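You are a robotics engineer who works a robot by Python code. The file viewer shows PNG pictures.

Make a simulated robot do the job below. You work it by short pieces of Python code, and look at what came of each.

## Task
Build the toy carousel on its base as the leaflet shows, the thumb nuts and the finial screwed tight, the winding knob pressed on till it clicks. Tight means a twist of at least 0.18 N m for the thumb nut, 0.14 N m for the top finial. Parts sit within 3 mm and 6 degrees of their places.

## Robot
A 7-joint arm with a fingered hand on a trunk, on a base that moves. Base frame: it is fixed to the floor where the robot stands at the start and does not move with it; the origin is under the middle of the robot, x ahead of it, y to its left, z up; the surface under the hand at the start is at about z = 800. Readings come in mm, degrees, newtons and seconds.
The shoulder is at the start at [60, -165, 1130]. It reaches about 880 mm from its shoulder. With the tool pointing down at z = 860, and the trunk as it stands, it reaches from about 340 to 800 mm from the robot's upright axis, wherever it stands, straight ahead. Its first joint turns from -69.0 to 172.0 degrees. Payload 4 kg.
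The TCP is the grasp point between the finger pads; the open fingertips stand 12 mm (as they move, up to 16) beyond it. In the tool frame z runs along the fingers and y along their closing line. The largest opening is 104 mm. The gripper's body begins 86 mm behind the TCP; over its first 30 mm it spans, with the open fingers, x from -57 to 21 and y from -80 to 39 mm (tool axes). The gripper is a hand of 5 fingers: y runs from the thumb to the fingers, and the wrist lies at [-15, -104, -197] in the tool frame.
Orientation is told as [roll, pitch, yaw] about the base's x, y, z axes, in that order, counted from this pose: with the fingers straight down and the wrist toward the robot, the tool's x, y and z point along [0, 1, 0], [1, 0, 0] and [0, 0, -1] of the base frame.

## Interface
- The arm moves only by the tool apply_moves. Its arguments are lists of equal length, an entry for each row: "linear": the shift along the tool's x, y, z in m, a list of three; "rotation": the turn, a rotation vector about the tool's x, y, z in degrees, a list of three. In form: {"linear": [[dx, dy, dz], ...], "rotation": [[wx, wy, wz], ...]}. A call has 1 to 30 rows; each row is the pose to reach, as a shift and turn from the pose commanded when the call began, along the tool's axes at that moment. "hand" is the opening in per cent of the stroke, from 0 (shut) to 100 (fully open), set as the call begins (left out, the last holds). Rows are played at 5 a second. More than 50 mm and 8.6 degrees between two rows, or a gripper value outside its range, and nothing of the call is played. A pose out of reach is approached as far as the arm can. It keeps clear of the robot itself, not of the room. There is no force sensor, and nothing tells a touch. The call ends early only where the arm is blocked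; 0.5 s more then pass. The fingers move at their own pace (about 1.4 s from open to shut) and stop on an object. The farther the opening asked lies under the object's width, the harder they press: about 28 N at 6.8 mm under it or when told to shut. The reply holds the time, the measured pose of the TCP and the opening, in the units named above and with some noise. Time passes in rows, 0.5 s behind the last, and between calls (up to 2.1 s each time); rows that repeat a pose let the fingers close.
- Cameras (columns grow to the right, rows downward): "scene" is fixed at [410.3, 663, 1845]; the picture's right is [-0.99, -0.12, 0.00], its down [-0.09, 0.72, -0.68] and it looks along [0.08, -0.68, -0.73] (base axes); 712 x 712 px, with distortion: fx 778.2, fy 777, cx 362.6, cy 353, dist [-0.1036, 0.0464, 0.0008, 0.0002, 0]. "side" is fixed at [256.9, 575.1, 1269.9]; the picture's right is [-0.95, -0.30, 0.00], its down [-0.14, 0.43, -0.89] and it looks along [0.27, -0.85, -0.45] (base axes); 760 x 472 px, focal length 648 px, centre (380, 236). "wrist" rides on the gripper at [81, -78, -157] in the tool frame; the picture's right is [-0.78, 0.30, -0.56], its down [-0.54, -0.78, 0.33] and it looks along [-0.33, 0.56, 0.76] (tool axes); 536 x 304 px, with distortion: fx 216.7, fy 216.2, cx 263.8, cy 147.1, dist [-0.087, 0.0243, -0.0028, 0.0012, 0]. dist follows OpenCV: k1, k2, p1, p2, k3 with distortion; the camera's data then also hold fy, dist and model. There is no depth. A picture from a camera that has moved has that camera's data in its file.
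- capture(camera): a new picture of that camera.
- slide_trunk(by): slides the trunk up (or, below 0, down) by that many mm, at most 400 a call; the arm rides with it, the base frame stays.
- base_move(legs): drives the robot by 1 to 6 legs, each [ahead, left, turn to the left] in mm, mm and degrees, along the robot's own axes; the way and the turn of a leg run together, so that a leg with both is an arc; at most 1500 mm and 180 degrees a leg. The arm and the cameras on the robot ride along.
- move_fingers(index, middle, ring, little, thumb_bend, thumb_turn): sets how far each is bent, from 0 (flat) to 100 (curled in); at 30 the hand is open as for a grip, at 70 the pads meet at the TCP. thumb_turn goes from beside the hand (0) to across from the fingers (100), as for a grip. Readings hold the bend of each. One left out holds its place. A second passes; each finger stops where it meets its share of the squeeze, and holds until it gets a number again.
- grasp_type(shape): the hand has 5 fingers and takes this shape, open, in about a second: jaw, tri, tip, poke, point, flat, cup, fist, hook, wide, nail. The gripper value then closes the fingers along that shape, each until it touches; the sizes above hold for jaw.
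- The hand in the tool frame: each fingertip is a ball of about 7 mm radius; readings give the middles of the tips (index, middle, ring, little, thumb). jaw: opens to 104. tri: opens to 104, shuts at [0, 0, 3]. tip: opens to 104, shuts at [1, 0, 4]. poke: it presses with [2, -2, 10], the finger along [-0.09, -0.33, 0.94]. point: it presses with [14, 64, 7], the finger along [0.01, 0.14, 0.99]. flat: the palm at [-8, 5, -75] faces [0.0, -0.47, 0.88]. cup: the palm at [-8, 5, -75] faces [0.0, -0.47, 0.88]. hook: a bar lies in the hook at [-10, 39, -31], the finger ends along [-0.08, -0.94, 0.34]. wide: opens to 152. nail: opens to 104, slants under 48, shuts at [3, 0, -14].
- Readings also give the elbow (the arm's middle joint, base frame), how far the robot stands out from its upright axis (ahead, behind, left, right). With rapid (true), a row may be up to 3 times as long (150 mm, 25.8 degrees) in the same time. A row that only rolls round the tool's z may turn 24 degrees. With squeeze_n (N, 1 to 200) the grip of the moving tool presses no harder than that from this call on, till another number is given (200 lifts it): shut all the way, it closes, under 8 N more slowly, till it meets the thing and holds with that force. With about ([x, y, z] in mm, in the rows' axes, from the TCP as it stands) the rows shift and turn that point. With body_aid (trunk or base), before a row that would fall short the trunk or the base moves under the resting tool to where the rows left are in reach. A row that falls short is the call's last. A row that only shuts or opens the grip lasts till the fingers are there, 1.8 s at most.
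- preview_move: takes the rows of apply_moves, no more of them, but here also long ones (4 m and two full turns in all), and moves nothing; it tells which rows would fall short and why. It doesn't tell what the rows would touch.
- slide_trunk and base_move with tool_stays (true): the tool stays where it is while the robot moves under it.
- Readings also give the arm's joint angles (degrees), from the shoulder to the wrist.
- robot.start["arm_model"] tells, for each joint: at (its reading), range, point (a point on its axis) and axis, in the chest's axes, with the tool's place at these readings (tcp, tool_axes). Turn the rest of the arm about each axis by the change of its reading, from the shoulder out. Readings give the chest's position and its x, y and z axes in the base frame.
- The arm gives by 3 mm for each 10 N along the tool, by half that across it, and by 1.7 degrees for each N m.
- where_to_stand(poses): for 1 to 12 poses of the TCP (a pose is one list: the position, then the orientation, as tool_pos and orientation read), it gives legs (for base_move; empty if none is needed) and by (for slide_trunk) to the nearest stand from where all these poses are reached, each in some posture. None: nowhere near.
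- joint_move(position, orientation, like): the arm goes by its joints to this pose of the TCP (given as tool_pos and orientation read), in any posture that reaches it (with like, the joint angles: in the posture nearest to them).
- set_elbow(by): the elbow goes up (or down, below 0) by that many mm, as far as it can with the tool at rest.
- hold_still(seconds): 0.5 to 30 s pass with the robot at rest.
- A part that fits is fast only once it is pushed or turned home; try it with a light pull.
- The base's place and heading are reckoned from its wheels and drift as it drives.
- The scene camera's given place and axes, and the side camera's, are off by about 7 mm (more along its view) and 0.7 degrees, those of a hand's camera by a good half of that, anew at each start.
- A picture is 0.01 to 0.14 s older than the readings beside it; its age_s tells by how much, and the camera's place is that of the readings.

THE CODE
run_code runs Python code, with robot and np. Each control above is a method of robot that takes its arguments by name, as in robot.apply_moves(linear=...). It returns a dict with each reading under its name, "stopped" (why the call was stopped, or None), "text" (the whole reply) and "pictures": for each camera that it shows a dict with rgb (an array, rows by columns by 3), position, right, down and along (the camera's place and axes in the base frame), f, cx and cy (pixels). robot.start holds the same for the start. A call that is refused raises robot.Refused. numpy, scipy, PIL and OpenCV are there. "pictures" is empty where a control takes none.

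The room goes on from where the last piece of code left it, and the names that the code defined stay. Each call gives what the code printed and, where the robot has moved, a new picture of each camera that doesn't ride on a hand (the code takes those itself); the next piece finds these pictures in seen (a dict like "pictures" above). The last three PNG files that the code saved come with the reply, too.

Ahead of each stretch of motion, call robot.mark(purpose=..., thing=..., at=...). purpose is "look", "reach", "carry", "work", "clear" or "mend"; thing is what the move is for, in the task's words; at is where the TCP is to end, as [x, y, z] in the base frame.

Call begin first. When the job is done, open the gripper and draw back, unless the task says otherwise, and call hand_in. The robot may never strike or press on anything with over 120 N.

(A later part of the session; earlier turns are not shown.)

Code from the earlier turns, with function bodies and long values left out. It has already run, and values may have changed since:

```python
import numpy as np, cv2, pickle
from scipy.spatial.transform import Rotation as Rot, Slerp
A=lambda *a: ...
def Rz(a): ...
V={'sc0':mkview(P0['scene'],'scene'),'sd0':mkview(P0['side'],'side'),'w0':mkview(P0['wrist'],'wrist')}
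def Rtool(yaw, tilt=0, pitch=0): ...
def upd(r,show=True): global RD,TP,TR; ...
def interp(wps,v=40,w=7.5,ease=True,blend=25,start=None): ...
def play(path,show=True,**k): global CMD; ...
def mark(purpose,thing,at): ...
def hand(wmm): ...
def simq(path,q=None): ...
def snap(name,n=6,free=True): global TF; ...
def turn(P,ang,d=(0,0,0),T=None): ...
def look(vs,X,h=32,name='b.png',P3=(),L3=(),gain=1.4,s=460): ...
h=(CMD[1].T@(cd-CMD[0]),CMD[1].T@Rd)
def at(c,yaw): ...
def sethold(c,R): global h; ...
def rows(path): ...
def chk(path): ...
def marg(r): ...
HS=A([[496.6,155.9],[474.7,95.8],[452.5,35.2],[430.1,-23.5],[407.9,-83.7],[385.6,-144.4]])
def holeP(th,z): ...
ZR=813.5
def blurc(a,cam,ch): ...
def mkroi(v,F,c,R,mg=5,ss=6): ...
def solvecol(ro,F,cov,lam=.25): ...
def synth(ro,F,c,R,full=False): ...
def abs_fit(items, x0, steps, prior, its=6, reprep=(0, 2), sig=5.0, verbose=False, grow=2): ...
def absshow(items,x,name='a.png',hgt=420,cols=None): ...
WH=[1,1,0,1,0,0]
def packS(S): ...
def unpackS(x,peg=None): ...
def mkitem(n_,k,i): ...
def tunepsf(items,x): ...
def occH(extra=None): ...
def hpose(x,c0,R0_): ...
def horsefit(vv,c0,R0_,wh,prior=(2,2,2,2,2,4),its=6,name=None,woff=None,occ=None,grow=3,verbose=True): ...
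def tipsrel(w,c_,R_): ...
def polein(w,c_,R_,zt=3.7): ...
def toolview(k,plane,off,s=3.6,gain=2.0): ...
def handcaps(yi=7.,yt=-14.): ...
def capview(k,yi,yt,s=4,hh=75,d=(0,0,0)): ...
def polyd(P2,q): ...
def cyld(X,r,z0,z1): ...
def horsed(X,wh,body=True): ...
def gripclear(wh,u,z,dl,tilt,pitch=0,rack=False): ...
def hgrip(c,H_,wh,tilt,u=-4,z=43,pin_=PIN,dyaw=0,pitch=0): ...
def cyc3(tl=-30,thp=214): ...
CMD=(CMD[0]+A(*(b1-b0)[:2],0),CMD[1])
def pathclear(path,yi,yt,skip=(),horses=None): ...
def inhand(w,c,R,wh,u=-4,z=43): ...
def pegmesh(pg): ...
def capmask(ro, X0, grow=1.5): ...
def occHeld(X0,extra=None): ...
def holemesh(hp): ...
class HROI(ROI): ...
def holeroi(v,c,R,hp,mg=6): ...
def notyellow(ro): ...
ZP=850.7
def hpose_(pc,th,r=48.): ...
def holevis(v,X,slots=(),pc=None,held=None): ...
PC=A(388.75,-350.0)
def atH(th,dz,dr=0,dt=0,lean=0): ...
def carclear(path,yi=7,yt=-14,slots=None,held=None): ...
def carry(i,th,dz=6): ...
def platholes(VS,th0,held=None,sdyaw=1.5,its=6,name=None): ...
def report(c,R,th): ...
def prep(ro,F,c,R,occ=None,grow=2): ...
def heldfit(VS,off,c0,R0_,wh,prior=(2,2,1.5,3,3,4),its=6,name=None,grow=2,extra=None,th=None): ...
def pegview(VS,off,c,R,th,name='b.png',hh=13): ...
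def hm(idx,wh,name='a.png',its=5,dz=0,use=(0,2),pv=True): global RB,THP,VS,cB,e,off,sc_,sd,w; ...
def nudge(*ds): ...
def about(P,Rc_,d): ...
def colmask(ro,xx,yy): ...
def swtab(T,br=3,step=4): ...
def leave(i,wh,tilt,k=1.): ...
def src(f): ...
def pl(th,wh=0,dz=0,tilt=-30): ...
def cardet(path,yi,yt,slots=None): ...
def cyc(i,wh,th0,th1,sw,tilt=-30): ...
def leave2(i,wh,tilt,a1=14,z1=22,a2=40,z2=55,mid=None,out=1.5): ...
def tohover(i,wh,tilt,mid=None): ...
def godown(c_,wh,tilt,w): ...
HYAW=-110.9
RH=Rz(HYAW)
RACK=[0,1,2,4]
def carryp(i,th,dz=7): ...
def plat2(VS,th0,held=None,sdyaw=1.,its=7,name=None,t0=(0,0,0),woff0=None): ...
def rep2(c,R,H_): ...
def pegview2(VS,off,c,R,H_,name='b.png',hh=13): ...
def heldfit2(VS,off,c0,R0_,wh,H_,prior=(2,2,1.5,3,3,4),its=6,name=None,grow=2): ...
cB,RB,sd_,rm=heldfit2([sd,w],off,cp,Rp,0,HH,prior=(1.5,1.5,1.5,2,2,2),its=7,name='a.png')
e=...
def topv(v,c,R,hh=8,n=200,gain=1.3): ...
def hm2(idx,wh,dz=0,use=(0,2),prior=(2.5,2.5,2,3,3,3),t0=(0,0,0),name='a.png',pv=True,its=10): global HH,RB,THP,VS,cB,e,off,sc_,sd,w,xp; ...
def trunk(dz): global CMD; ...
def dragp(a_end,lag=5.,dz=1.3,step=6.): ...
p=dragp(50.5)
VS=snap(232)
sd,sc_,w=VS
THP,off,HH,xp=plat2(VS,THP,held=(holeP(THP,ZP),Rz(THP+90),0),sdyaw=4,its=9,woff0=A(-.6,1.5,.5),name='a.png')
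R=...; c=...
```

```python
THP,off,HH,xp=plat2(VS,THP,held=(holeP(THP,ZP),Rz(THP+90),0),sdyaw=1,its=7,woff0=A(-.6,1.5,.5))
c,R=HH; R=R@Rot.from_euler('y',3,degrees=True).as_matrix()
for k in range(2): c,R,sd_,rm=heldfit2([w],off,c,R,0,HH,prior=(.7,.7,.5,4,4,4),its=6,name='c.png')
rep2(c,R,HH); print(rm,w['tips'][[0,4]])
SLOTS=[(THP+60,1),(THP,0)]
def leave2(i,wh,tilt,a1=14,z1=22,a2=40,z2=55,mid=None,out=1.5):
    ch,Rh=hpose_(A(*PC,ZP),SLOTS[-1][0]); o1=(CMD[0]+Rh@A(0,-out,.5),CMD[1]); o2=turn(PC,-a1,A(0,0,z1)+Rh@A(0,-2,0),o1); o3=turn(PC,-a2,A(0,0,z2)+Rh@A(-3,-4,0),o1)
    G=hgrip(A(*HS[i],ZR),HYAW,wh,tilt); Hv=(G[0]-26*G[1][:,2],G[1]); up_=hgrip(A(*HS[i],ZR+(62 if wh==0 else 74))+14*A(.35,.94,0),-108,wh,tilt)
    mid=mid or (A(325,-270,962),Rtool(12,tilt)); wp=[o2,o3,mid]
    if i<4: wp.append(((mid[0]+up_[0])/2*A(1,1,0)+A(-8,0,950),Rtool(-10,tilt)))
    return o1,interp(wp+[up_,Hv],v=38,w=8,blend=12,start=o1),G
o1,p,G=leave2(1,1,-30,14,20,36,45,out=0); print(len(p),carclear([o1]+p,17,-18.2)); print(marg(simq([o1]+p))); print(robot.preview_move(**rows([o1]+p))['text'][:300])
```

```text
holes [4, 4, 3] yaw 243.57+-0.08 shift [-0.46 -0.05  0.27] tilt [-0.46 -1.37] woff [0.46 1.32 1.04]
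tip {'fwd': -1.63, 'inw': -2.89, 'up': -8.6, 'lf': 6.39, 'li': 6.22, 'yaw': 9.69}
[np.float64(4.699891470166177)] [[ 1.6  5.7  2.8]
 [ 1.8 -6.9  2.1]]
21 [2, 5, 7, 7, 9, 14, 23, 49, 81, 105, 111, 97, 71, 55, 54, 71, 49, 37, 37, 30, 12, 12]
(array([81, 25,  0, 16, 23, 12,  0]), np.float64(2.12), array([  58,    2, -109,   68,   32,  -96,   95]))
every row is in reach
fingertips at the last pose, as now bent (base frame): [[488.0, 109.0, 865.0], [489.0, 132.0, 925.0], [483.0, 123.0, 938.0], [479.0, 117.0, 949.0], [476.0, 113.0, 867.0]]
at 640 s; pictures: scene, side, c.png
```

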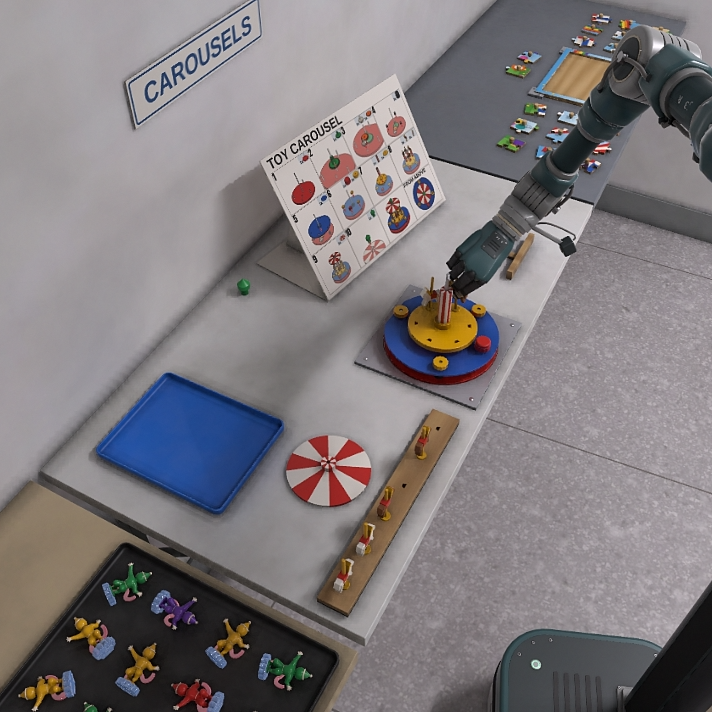

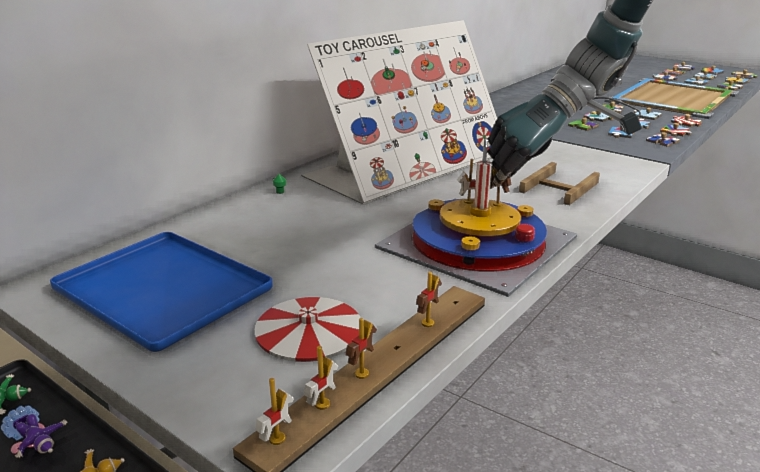

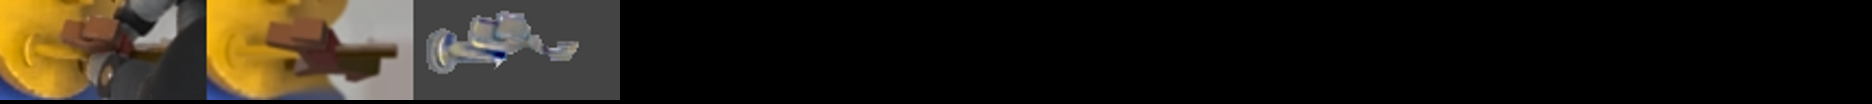

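```python
mark('clear','brown horse',p[4][0]); play([o1,o1]+p[:5],hand=hand(20)); prest=p[5:]
VS=snap(233); sd,sc_,w=VS
def seated(VS,k=-1,use=(0,1,2),name='c.png'):
    global THP,off,HH,xp,SLOTS
    th0=SLOTS[-1][0]; th,off,HH,xp=plat2(VS,th0-60,sdyaw=1.5,its=7,woff0=A(-.3,1.5,.5)); SLOTS=[(t+th+60-th0,w_) for t,w_ in SLOTS]; THP=th
    t,wh=SLOTS[k]; H_=hpose_(A(*PC,ZP),t); c,R=H_
    def oc(ro):
        yy,xx=np.mgrid[ro.box[1]:ro.box[3],ro.box[0]:ro.box[2]]; globals()['ch']=c
        return occHeld(c+A(0,0,35),colmask)(ro)
    for _ in range(2): c,R,x=horsefit([VS[j] for j in use],c,R,wh,prior=(.6,.6,1,3,3,4),its=6,woff=(1,1,1),occ=oc,name=name,verbose=False)
    return rep2(c,R,H_)
seated(VS); look(VS,holeP(SLOTS[-1][0],885),55,'b.png')
```

```text
t 643.6 pos [ 343.1 -376.3  941.5] ori [-29.4  -4.1  34. ] err [-0.31 -0.42  2.23] [-0.01  0.16 -0.02] w 20.5 cz 1397.2 q [  82   97 -141  101  -81  -18  122] 
holes [4, 4, 3] yaw 183.84+-0.09 shift [-0.32 -0.16  0.02] tilt [-0.29  0.12] woff [0.12 1.12 0.73]
tip {'fwd': -0.39, 'inw': 0.99, 'up': -7.1, 'lf': -0.31, 'li': -0.25, 'yaw': 1.77}
at 644 s; pictures: scene, side, c.png, b.png
```

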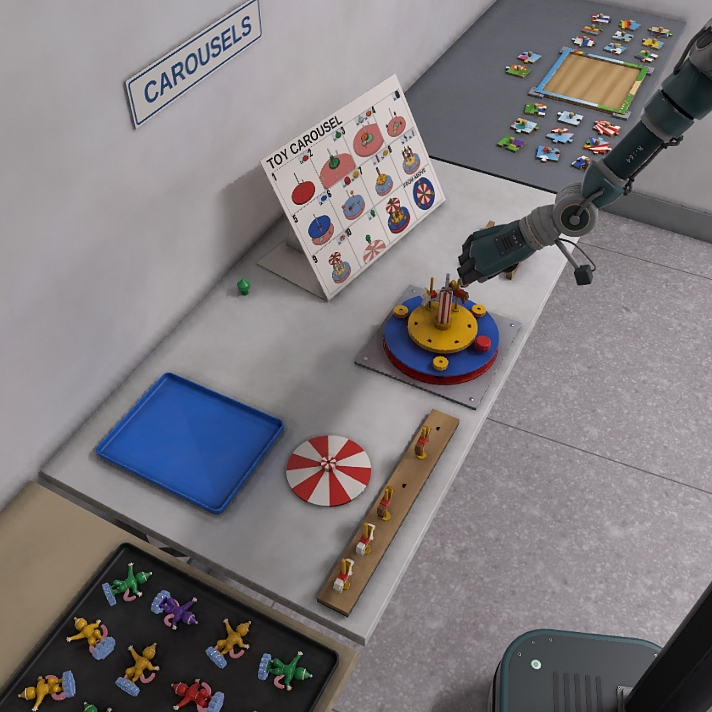

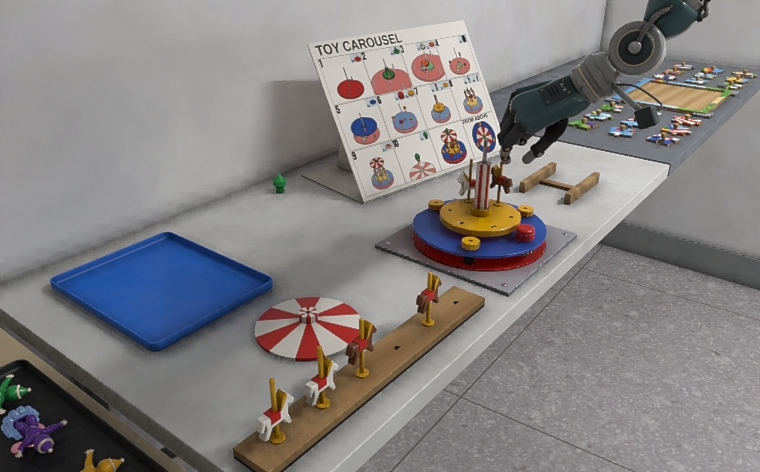

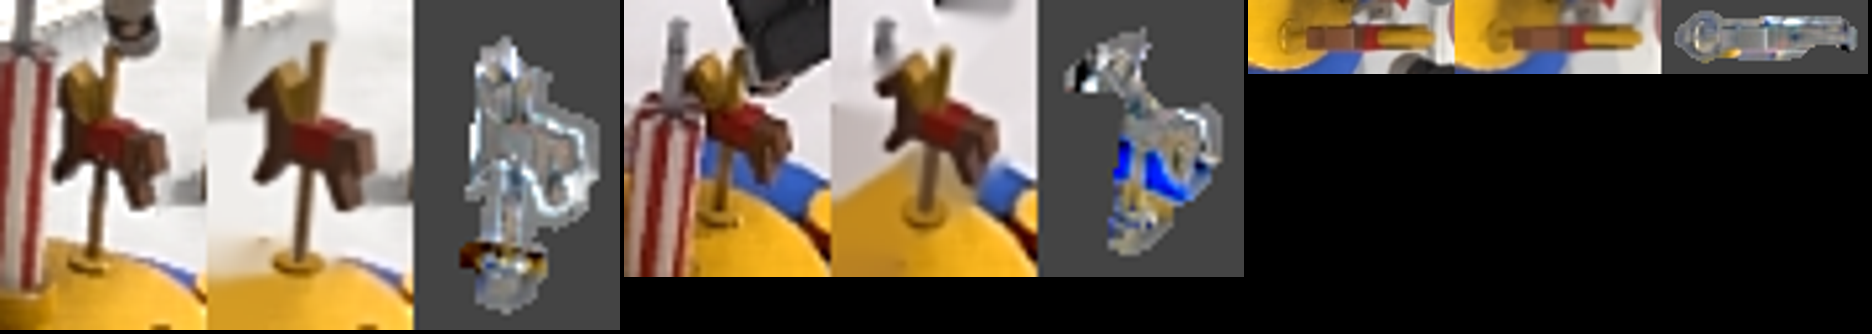

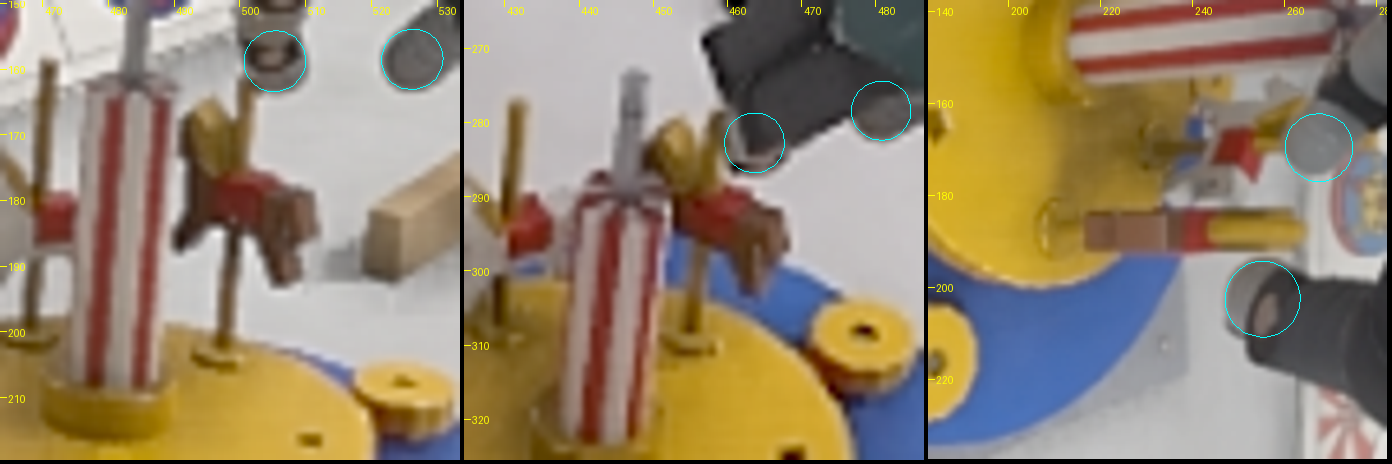

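```python
REF={'side':V['sd233'],'scene':V['sc233']}
def tohover(i,wh,tilt,mid=None):
    G=hgrip(A(*HS[i],ZR),HYAW,wh,tilt); Hv=(G[0]-26*G[1][:,2],G[1]); up_=hgrip(A(*HS[i],ZR+(62 if wh==0 else 74))+14*A(.35,.94,0),-108,wh,tilt)
    mid=mid or (A(325,-270,962),Rtool(12,tilt)); wp=[mid]
    if i<4: wp.append(((mid[0]+up_[0])/2*A(1,1,0)+A(-8,0,950),Rtool(-10,tilt)))
    return interp(wp+[up_,Hv],v=40,w=8,blend=14),G
p,G=tohover(1,1,-30); print(carclear(p,19.5,-20.7),marg(simq(p))); chk(p)
mark('reach','white horse',G[0]); play(p,hand=hand(25))
sd,sc_,w=VS=snap(234)
c_,R_,_=horsefit([w],A(*HS[1],ZR),RH,1,prior=(3,3,1,0,0,0),name='a.png'); print(np.round(w['T'][0]-CMD[0],2))
look(VS,A(*HS[1],ZR+35),55)
```

```text
[14, 36, 67, 95, 108, 105, 78, 57, 54, 68, 53, 38, 40, 30, 14, 14] (array([ 89,  25,   7,  16, 105,  13,  69]), np.float64(0.05), array([  57,    2, -108,   67,   31,  -96,   95]))
t 647.7 pos [482.8 110.4 868.1] ori [-29.9   0.1 -21. ] err [-0.29 -1.05 -1.74] [ 0.13  0.06 -0.1 ] w 24.0 cz 1397.9 q [  52    4 -100   68   22  -99   90] 
horse [472.87  96.04 813.21] lean [0. 0.] yaw -110.9 sd [0.03 0.18 0.14 0.   0.   0.  ]  [4.8]
[-0.24 -0.51 -0.58]
at 648 s; pictures: scene, side, a.png, b.png
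```

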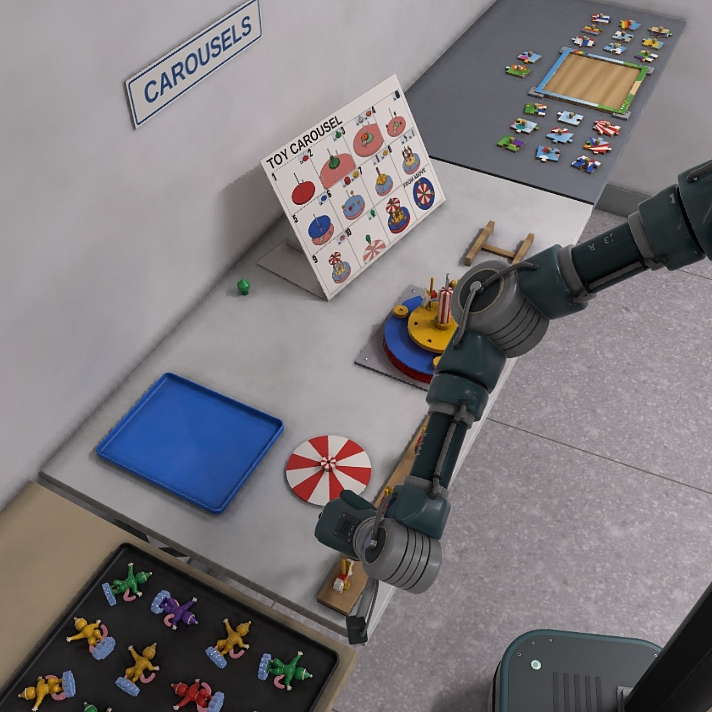

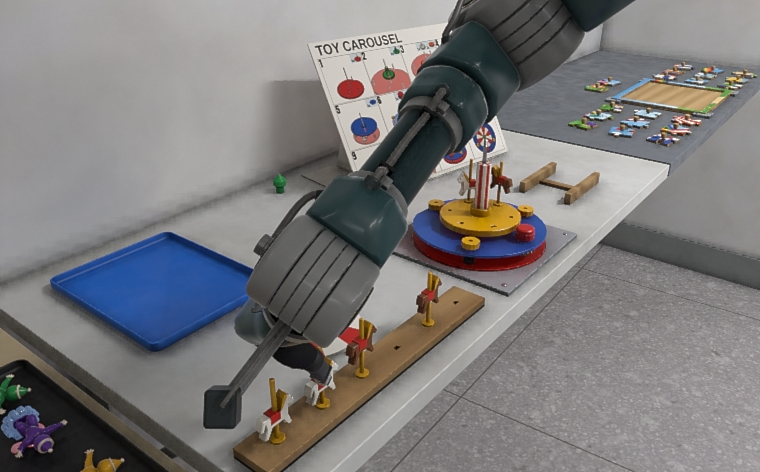

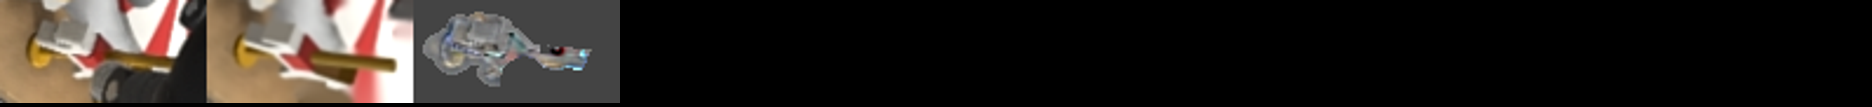

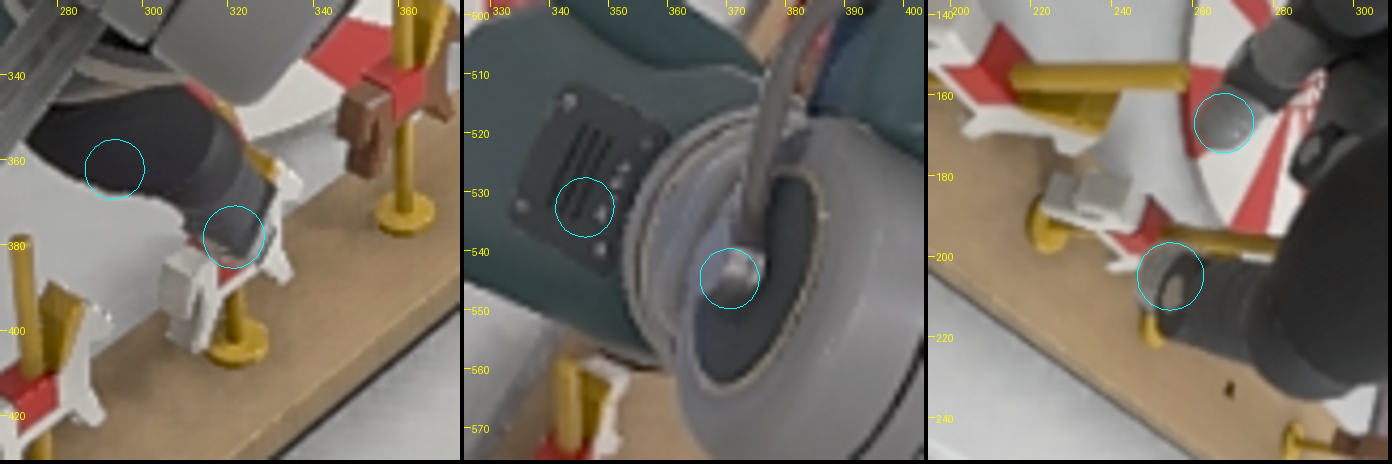

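```python
REF['side']=V['sd234']
def godown(c_,wh,tilt,w,dy=0):
    G=hgrip(c_-(w['T'][0]-CMD[0])+A(0,0,-.3),HYAW,wh,tilt); G=(G[0]+dy*G[1][:,1],G[1]); z=G[1][:,2]
    return G,[(G[0]-k*z,G[1]) for k in (19,10,3.5,0)]
G,p=godown(c_,1,-30,w,dy=-.8); print(pathclear(p,19.5,-20.7),pathclear(p,19.5,-20.7,skip=(1,))); chk(p)
play(p); sd,sc_,w=VS=snap(235)
c_,R_,_=horsefit([w],A(*HS[1],ZR),RH,1,prior=(3,3,1,0,0,0),name='a.png',occ=occHeld(A(*HS[1],ZR+31))); print(inhand(w,c_,R_,1))
look(VS,A(*HS[1],ZR+35),45)
```

```text
3.8 20.6
t 649.0 pos [476.2  99.7 847.8] ori [-29.9   0.1 -21. ] err [-0.92 -0.35  0.49] [ 0.13  0.06 -0.1 ] w 24.0 cz 1398.0 q [  50    4 -100   67   20  -96   91] 
horse [472.08  95.54 812.56] lean [0. 0.] yaw -110.9 sd [0.05 0.25 0.17 0.   0.   0.  ]  [5.1]
[ 0.5 -3.   4.4]
at 649 s; pictures: scene, side, a.png, b.png
```

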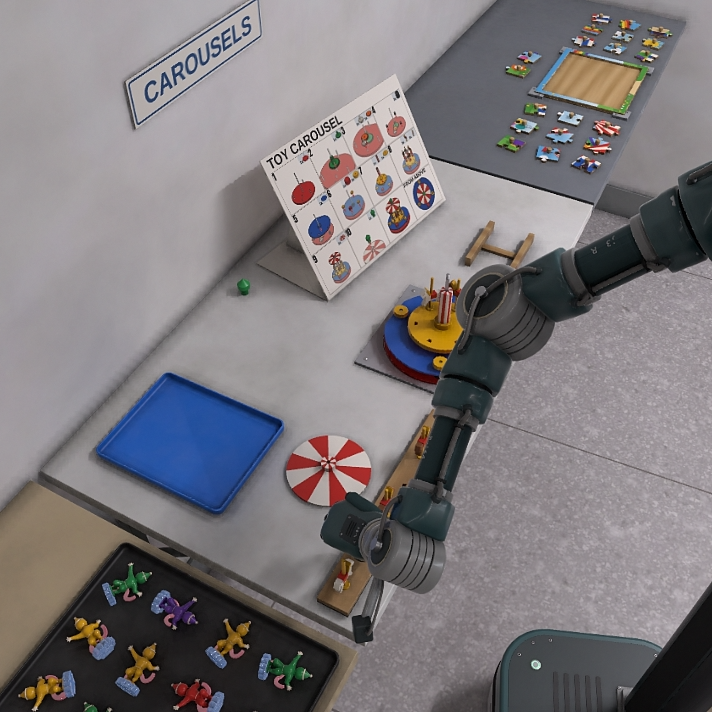

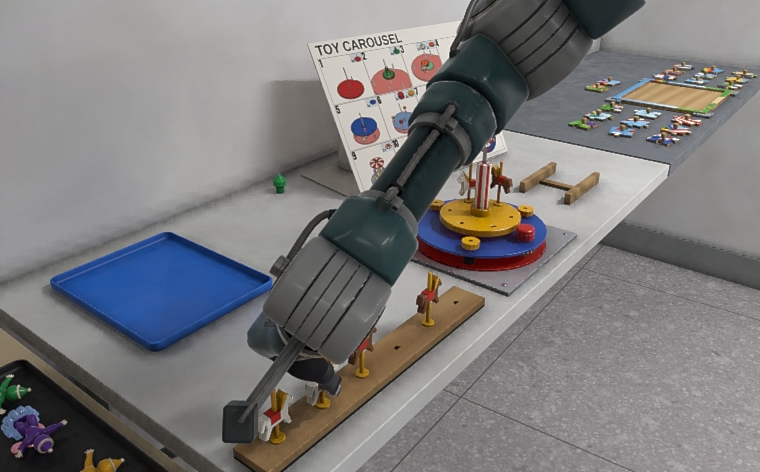

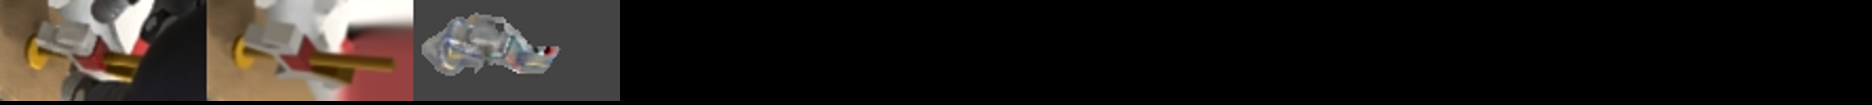

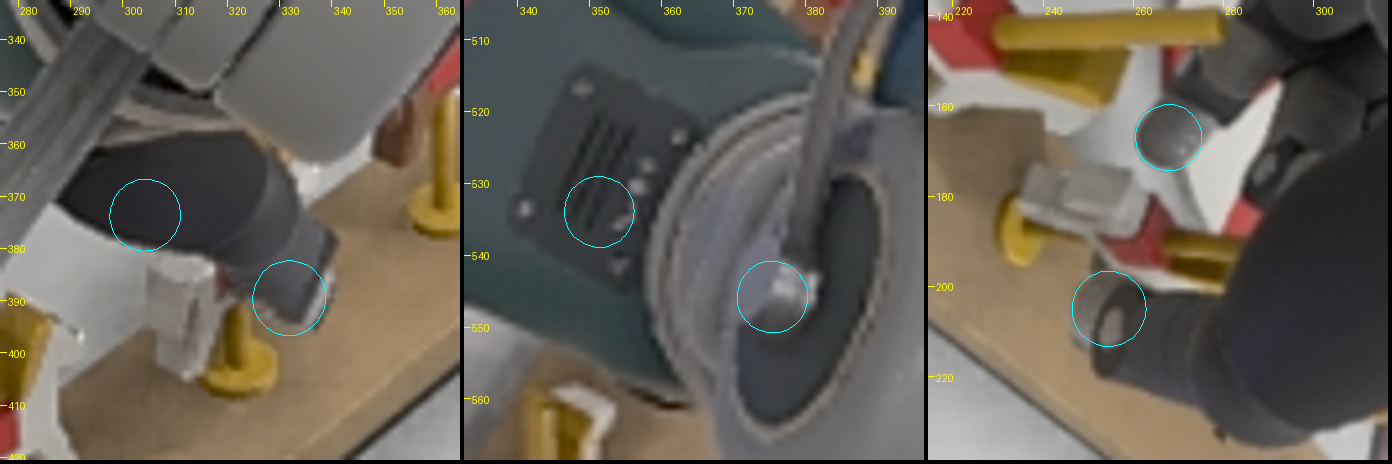

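```python
G=(CMD[0]+1.2*CMD[1][:,2],CMD[1]); play([G],hand=0,squeeze_n=9); print(RD['fingertips'][0],RD['fingertips'][4])
mark('carry','white horse',holeP(THP,884))
p=[(CMD[0]+A(0,0,z),CMD[1]) for z in (2,5,9,16,24)]; chk(p); play(p)
sd,sc_,w=VS=snap(236); print(RD['fingertips'][0],RD['fingertips'][4])
c,R=A(*HS[1],ZR+23),RH; X0=c+A(0,0,31)
for _ in range(2): c,R,x=horsefit([sd,w],c,R,1,prior=(3,3,2,4,4,5),its=6,name='a.png',woff=(1.2,1.2,1.),occ=occHeld(X0))
print(inhand(w,c+x[6:],R,1)); look(VS,c+A(0,0,25),50)
for i in RACK:
    if i!=1: print(i,HS[i],end=' '); horsefit([sd],A(*HS[i],ZR),RH,WH[i],prior=(4,4,.05,0,0,0),its=5,occ=lambda ro:np.zeros(ro.im.shape[:2],bool))
```

```text
t 649.7 pos [476.4  99.8 847.7] ori [-29.9   0.1 -21. ] err [-0.51  0.31  1.43] [ 0.13  0.06 -0.1 ] w 11.9 cz 1398.8 q [  50    4 -100   66   20  -96   91] 
[0.7, 11.8, 3.9] [0.4, -15.6, 2.8]
t 651.2 pos [476.8  99.4 869.5] ori [-30.    0.1 -21. ] err [-0.11 -0.09 -0.77] [ 0.04  0.09 -0.1 ] w 5.4 cz 1397.8 q [  51    6  -99   72   21 -100   91] 
[1.9, 7.3, 4.0] [0.1, -15.1, 3.1]
horse [472.05  96.88 835.9 ] lean [ 0.52 -1.14] yaw -109.6 sd [0.15 0.27 0.27 0.16 0.25 0.29] woff [-0.52 -0.11 -1.05] [4.4 3.8]
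horse [472.21  96.49 835.55] lean [ 0.61 -1.44] yaw -109.3 sd [0.16 0.32 0.31 0.17 0.25 0.29] woff [-0.85  0.7  -0.52] [4.5 4. ]
[ 1.4 -3.4  3.1]
0 [496.3 156.3] horse [496.53 155.75 813.5 ] lean [0. 0.] yaw -110.9 sd [0.03 0.05 0.05 0.   0.   0.  ]  [4.7]
2 [450.9  35.8] horse [450.58  35.98 813.51] lean [0. 0.] yaw -110.9 sd [0.03 0.06 0.04 0.   0.   0.  ]  [4.1]
4 [405.  -83.6] horse [404.81 -83.93 813.44] lean [0. 0.] yaw -110.9 sd [0.03 0.09 0.05 0.   0.   0.  ]  [4.7]
at 651 s; pictures: scene, side, a.png, b.png
```

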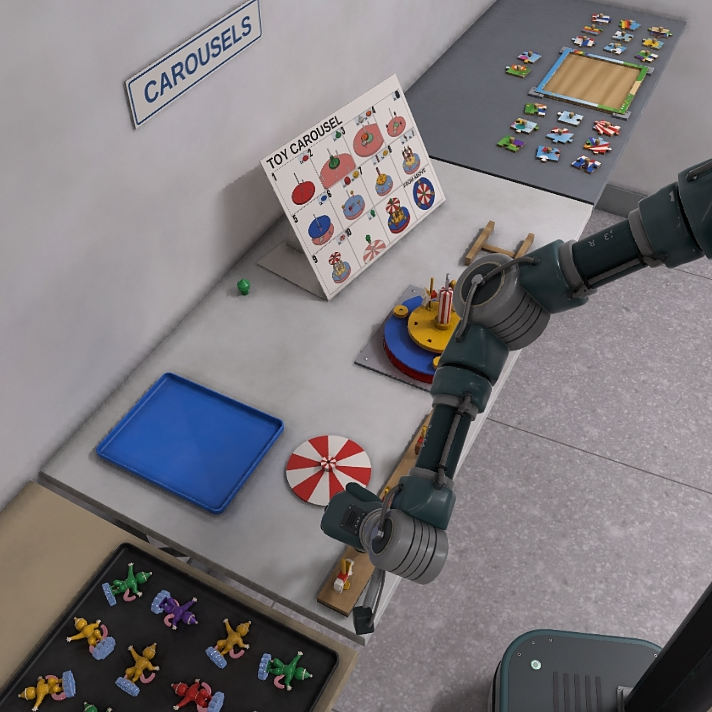

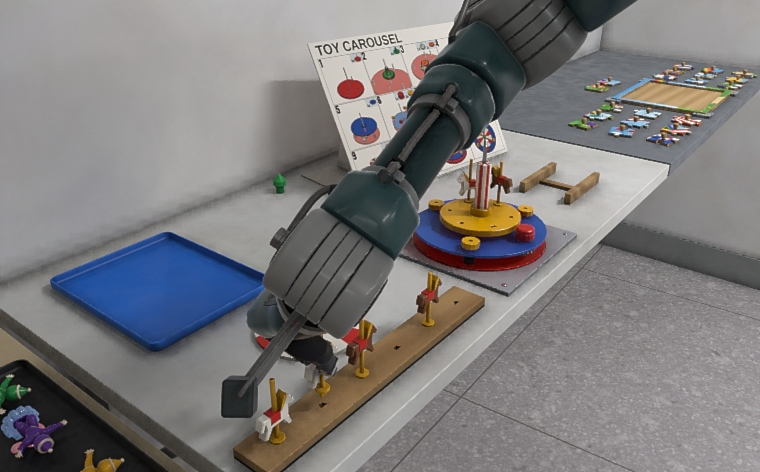

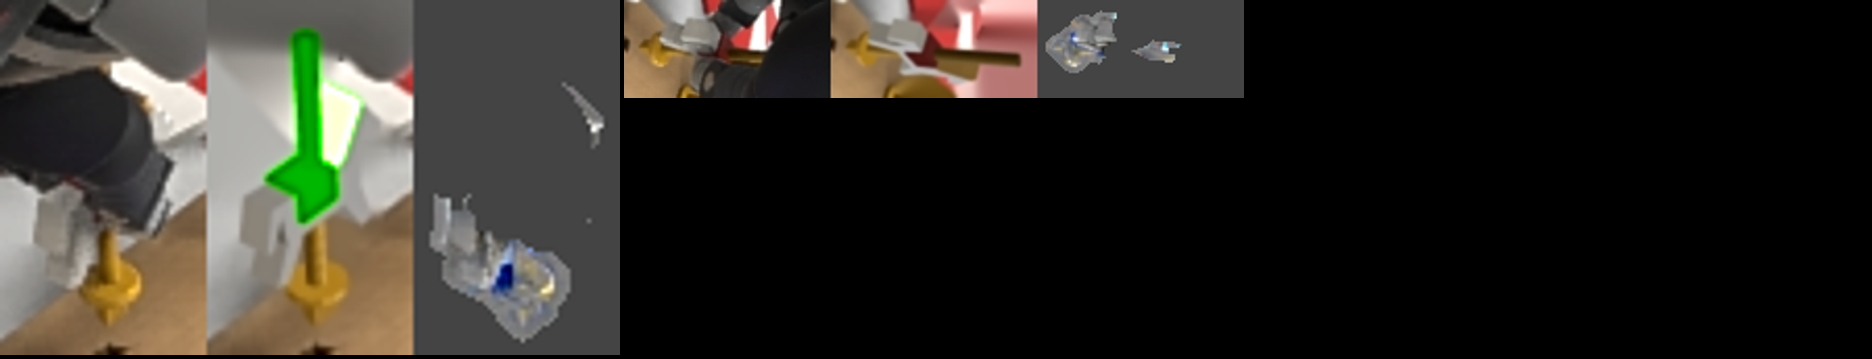

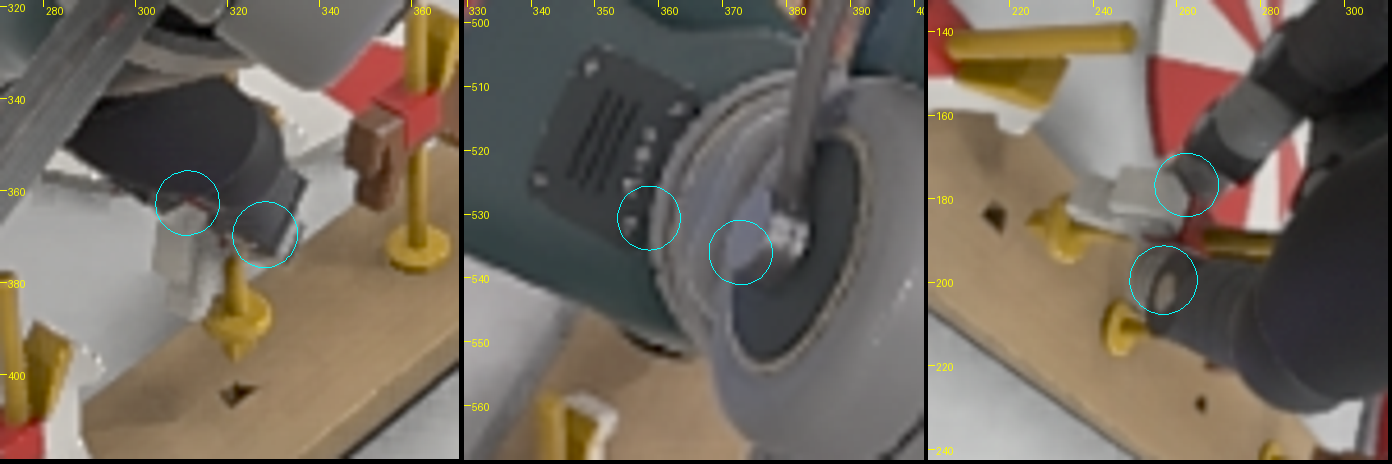

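```python
RACK=[0,2,4]
sethold(c+x[6:]-(w['T'][0]-CMD[0]),R); print(h)
def carryp(i,th,dz=5):
    c0=A(*HS[i],0); wp=[at(c0+A(-14,4,880),-110),at(c0+A(-50,-50,905),-108)]
    if i<4: wp.append(at(A(362,-90,912),-100))
    return interp(wp+[at(A(335,-215,917),-90),atH(th,46,16),atH(th,22,2),atH(th,dz,0,0,1.5)],v=38,w=6,blend=18)
p=carryp(1,THP); print(len(p),carclear(p,8,-15,held=1)); print(marg(simq(p))); chk(p)
```

```text
(array([14.13, -3.92, 31.93]), array([[-0.86,  0.03, -0.52],
       [ 0.03,  1.  ,  0.02],
       [ 0.52,  0.  , -0.86]]))
17 [28, 37, 25, 28, 46, 51, 35, 41, 60, 87, 78, 63, 56, 47, 29, 11, 5]
(array([109,  30,  23,  17, 142,   2,  78]), np.float64(0.02), array([  59,   80, -124,  106,  -16,  -50,   90]))
at 651 s; pictures: scene, side
```

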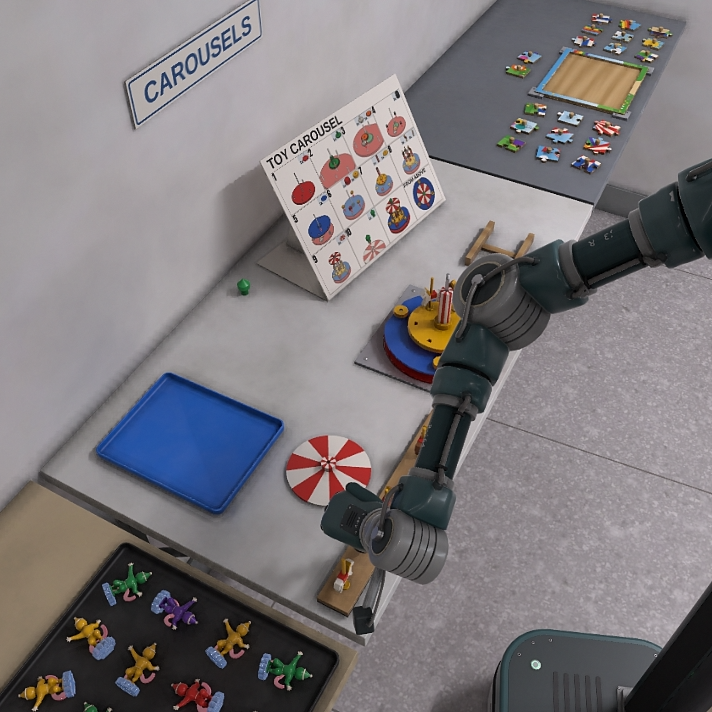

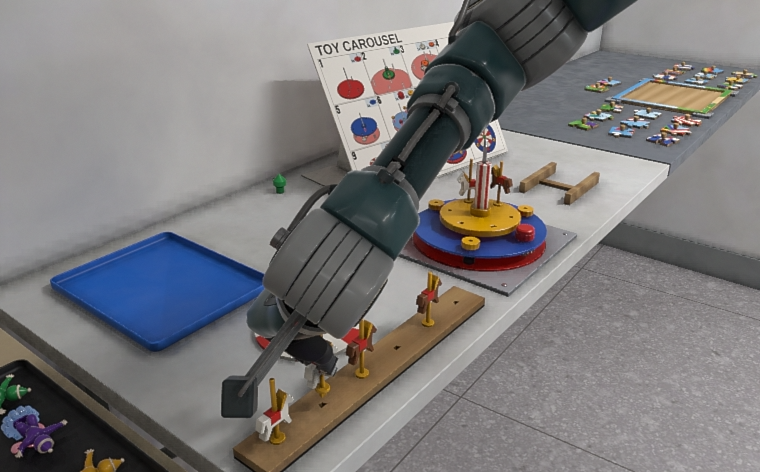

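```python
play(p); hm2(237,1)
def again(n=2,use=(0,2),wh=None):
    global cB,RB,e
    for k in range(n):
        cB,RB,sd_,rm=heldfit2([VS[j] for j in use],off,cB,RB,wh,HH,prior=(2.5,2.5,2,3,3,5),its=6,name='a.png'); print(np.round(rm,2),np.round(sd_[:3],2),end=' '); e=rep2(cB,RB,HH)
    pegview2(VS,off,cB,RB,HH)
again(wh=1)
```

```text
t 655.1 pos [ 342.8 -350.4  899.9] ori [-31.3   0.4   2. ] err [-2.28 -1.8   1.  ] [-0.13 -0.02 -0.24] w 6.2 cz 1399.3 q [  55   81 -119  107  -16  -51   88] 
holes [3, 3, 3] yaw 183.82+-0.08 shift [-0.41  0.13  0.28] tilt [0.12 0.08] woff [-0.55  2.54  0.92]
tip {'fwd': 1.46, 'inw': -1.85, 'up': 6.01, 'lf': -0.48, 'li': 4.1, 'yaw': -0.45}
  vs cmd [-1.74 -1.31  1.38] [6.  5.4] [[1.5, 5.5, 3.8], [0.1, -13.9, 2.7]]
[6.17 5.09] [0.06 0.14 0.12] tip {'fwd': 1.33, 'inw': -1.85, 'up': 6.03, 'lf': -0.36, 'li': 4.07, 'yaw': -0.62}
[6.3  5.23] [0.06 0.14 0.12] tip {'fwd': 1.11, 'inw': -1.96, 'up': 6.16, 'lf': -0.15, 'li': 4.2, 'yaw': -0.58}
at 655 s; pictures: scene, side, a.png, b.png
```

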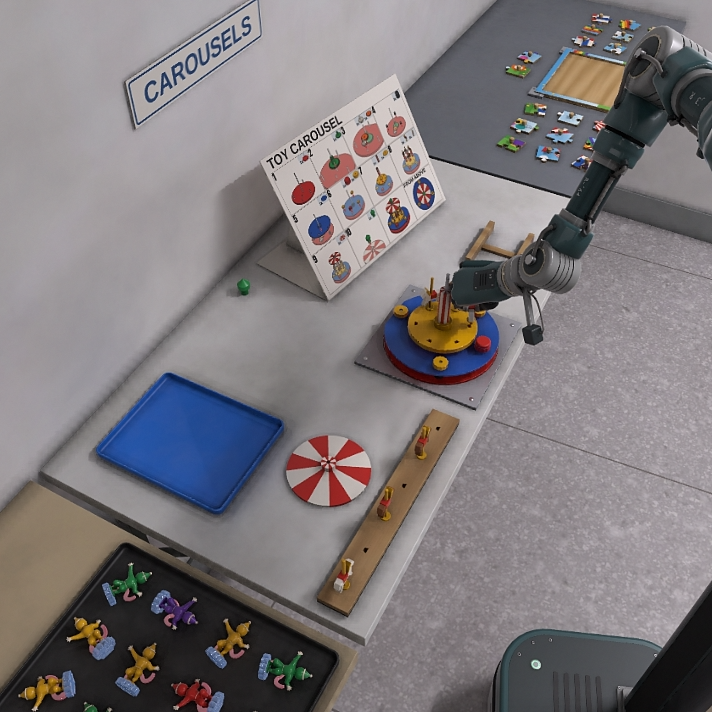

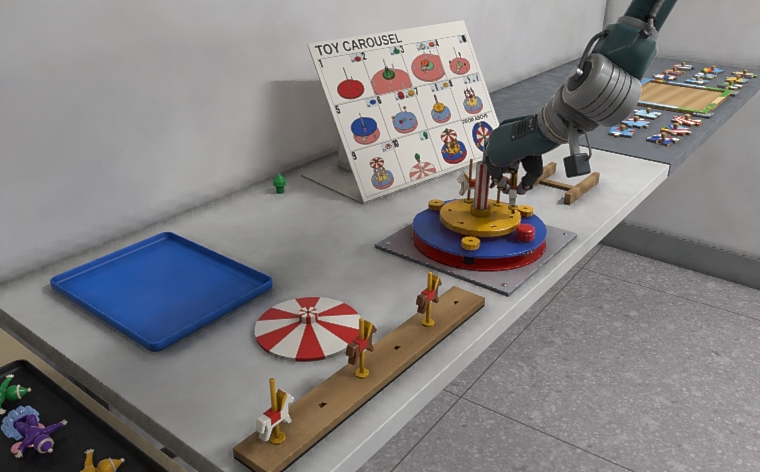

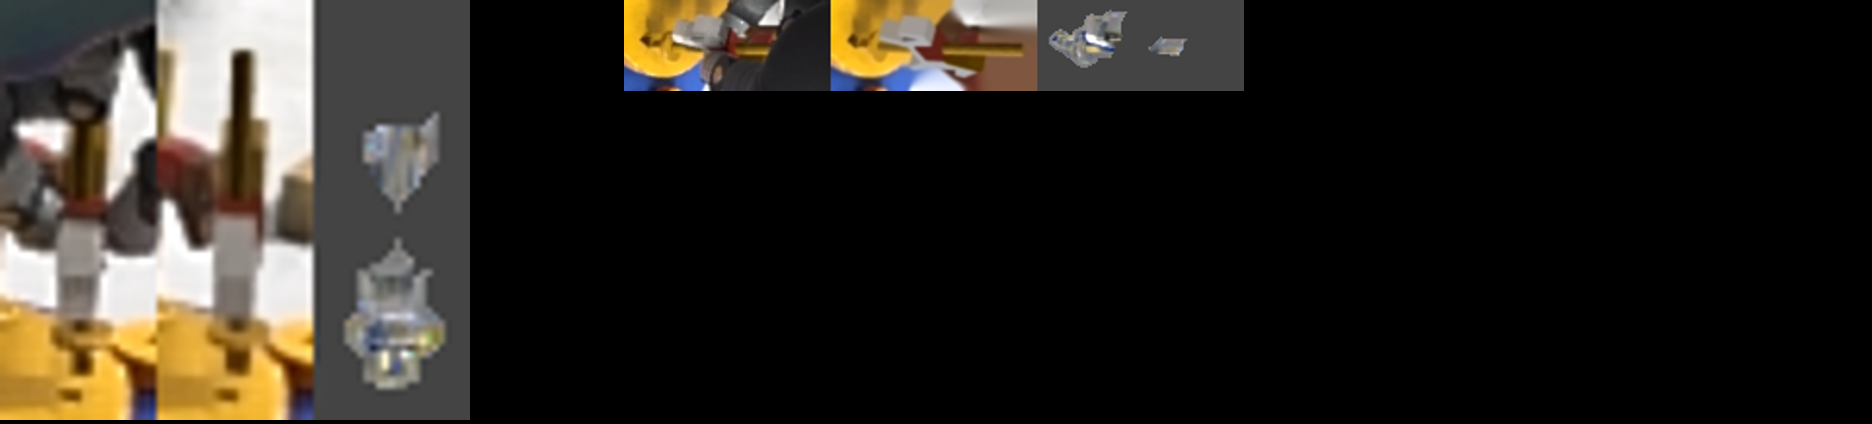

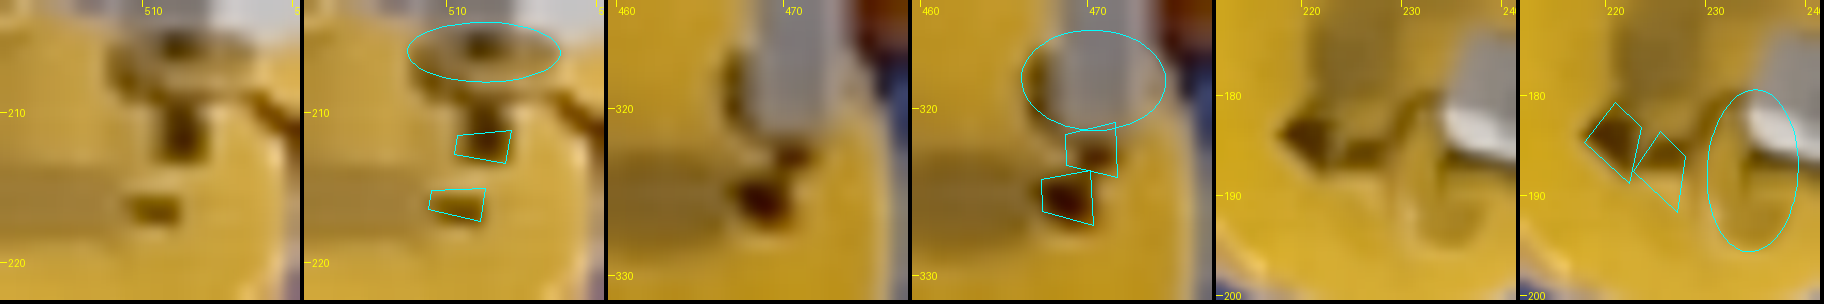

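```python
Rh=Rz(THP+90); sethold(cB+Rh@A(0,-.25,0),RB); T=atH(THP,2.5,0,0,2.2); print(np.round(T[0]-CMD[0],2)); p=interp([T],v=4,w=3); print(carclear(p,7,-14,held=1)); play(p); hm2(238,1); again(1,wh=1)
```

```text
[ 0.93  0.89 -3.79]
[5, 3, 2]
t 656.1 pos [ 344.  -346.6  897.6] ori [-31.1  -1.4   2.8] err [-2.01  1.11  2.49] [-0.25  0.29 -0.03] w 5.3 cz 1399.3 q [  54   80 -119  107  -20  -52   92] 
holes [3, 3, 3] yaw 183.89+-0.10 shift [-0.36 -0.05  0.14] tilt [-0.09 -0.02] woff [-0.86  1.86  1.24]
tip {'fwd': -2.39, 'inw': 0.85, 'up': 3.28, 'lf': -0.01, 'li': 1.17, 'yaw': 0.97}
  vs cmd [0.16 2.33 0.85] [6.3 4.6] [[1.5, 5.5, 3.8], [0.1, -13.9, 2.7]]
[6.17 4.65] [0.09 0.17 0.14] tip {'fwd': -2.42, 'inw': 0.85, 'up': 3.37, 'lf': -0.17, 'li': 1.18, 'yaw': 1.14}
at 656 s; pictures: scene, side, a.png, b.png
```

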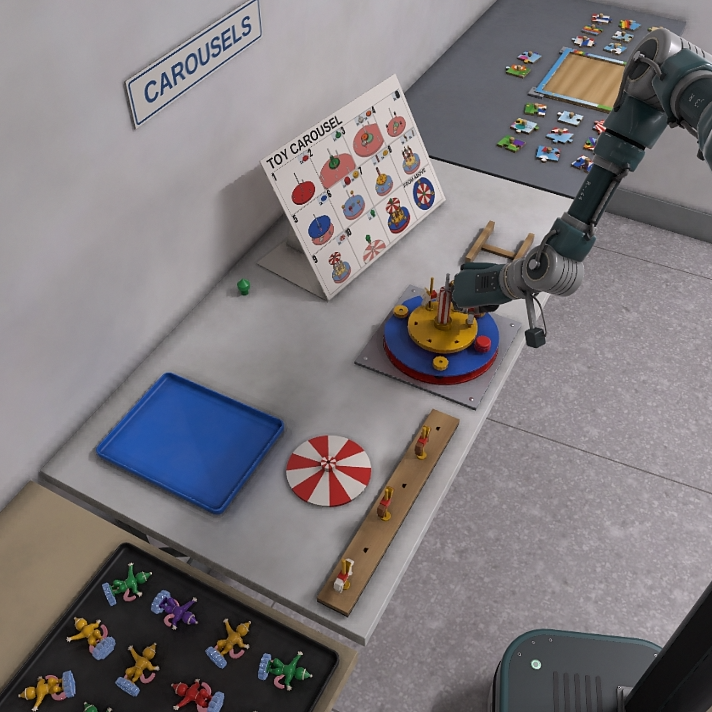

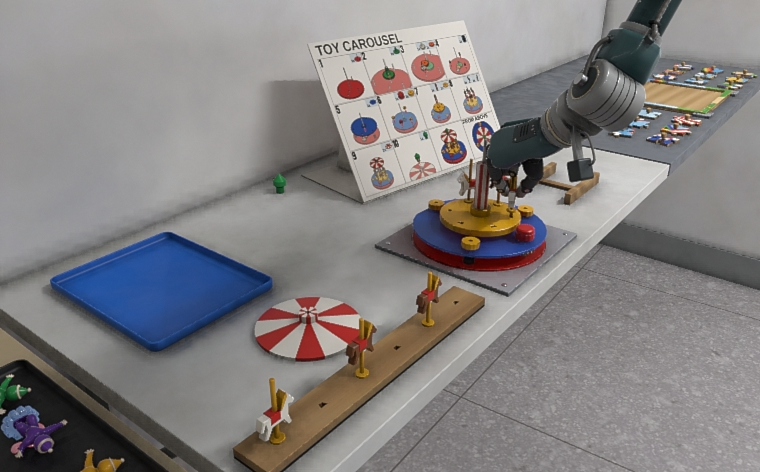

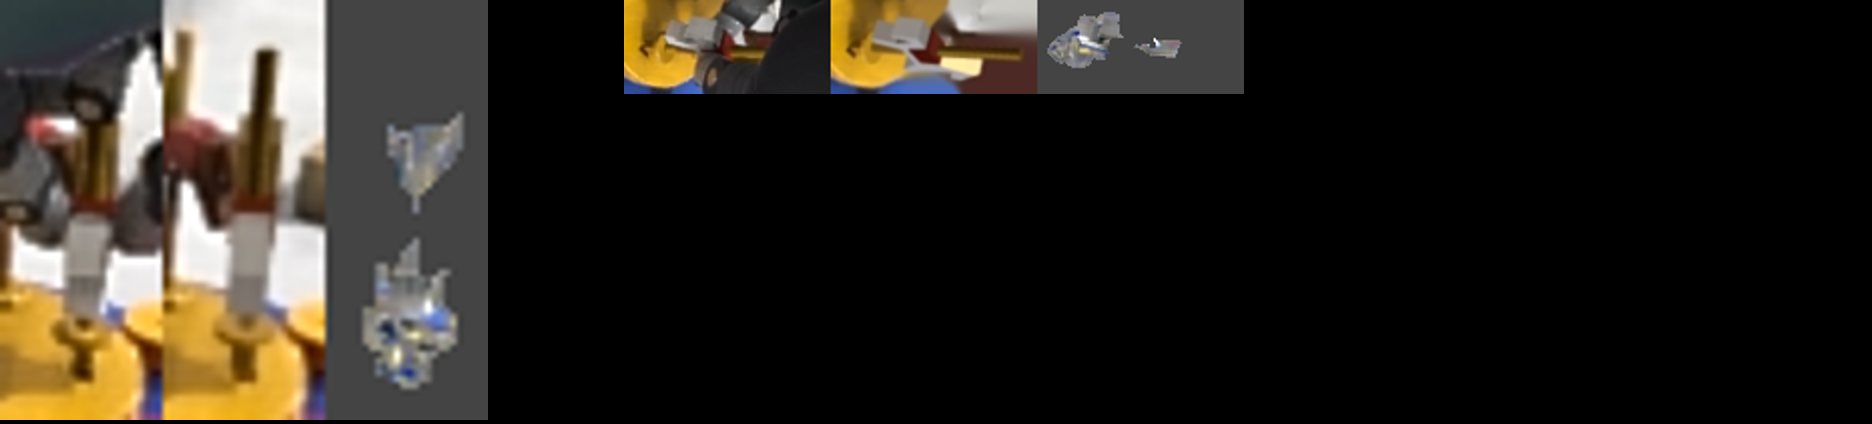

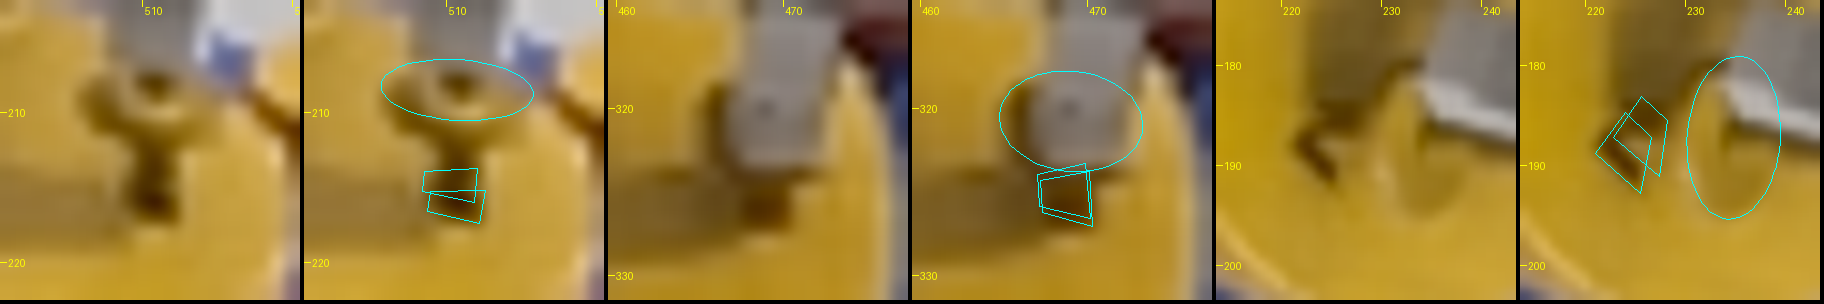

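```python
sethold(cB,RB); nudge((1.2,-.3,-.3),(2.1,-.5,-.6)); hm2(239,1); again(1,wh=1)
```

```text
t 656.8 pos [ 343.4 -350.3  896. ] ori [-31.1  -1.4   2.8] err [-2.25 -0.46  1.49] [-0.25  0.29 -0.03] w 5.3 cz 1399.3 q [  53   80 -119  106  -20  -51   92] 
holes [3, 3, 3] yaw 183.80+-0.11 shift [-0.4   0.06  0.23] tilt [-0.02  0.02] woff [-0.56  2.25  1.25]
tip {'fwd': 0.66, 'inw': -0.66, 'up': 2.1, 'lf': -0.15, 'li': 1.56, 'yaw': 1.01}
  vs cmd [-0.92 -0.86 -0.52] [5.4 4.3] [[1.5, 5.5, 3.8], [0.1, -13.9, 2.7]]
[5.36 4.43] [0.06 0.15 0.13] tip {'fwd': 0.65, 'inw': -0.57, 'up': 1.93, 'lf': 0.11, 'li': 1.47, 'yaw': 0.95}
at 657 s; pictures: scene, side, a.png, b.png
```

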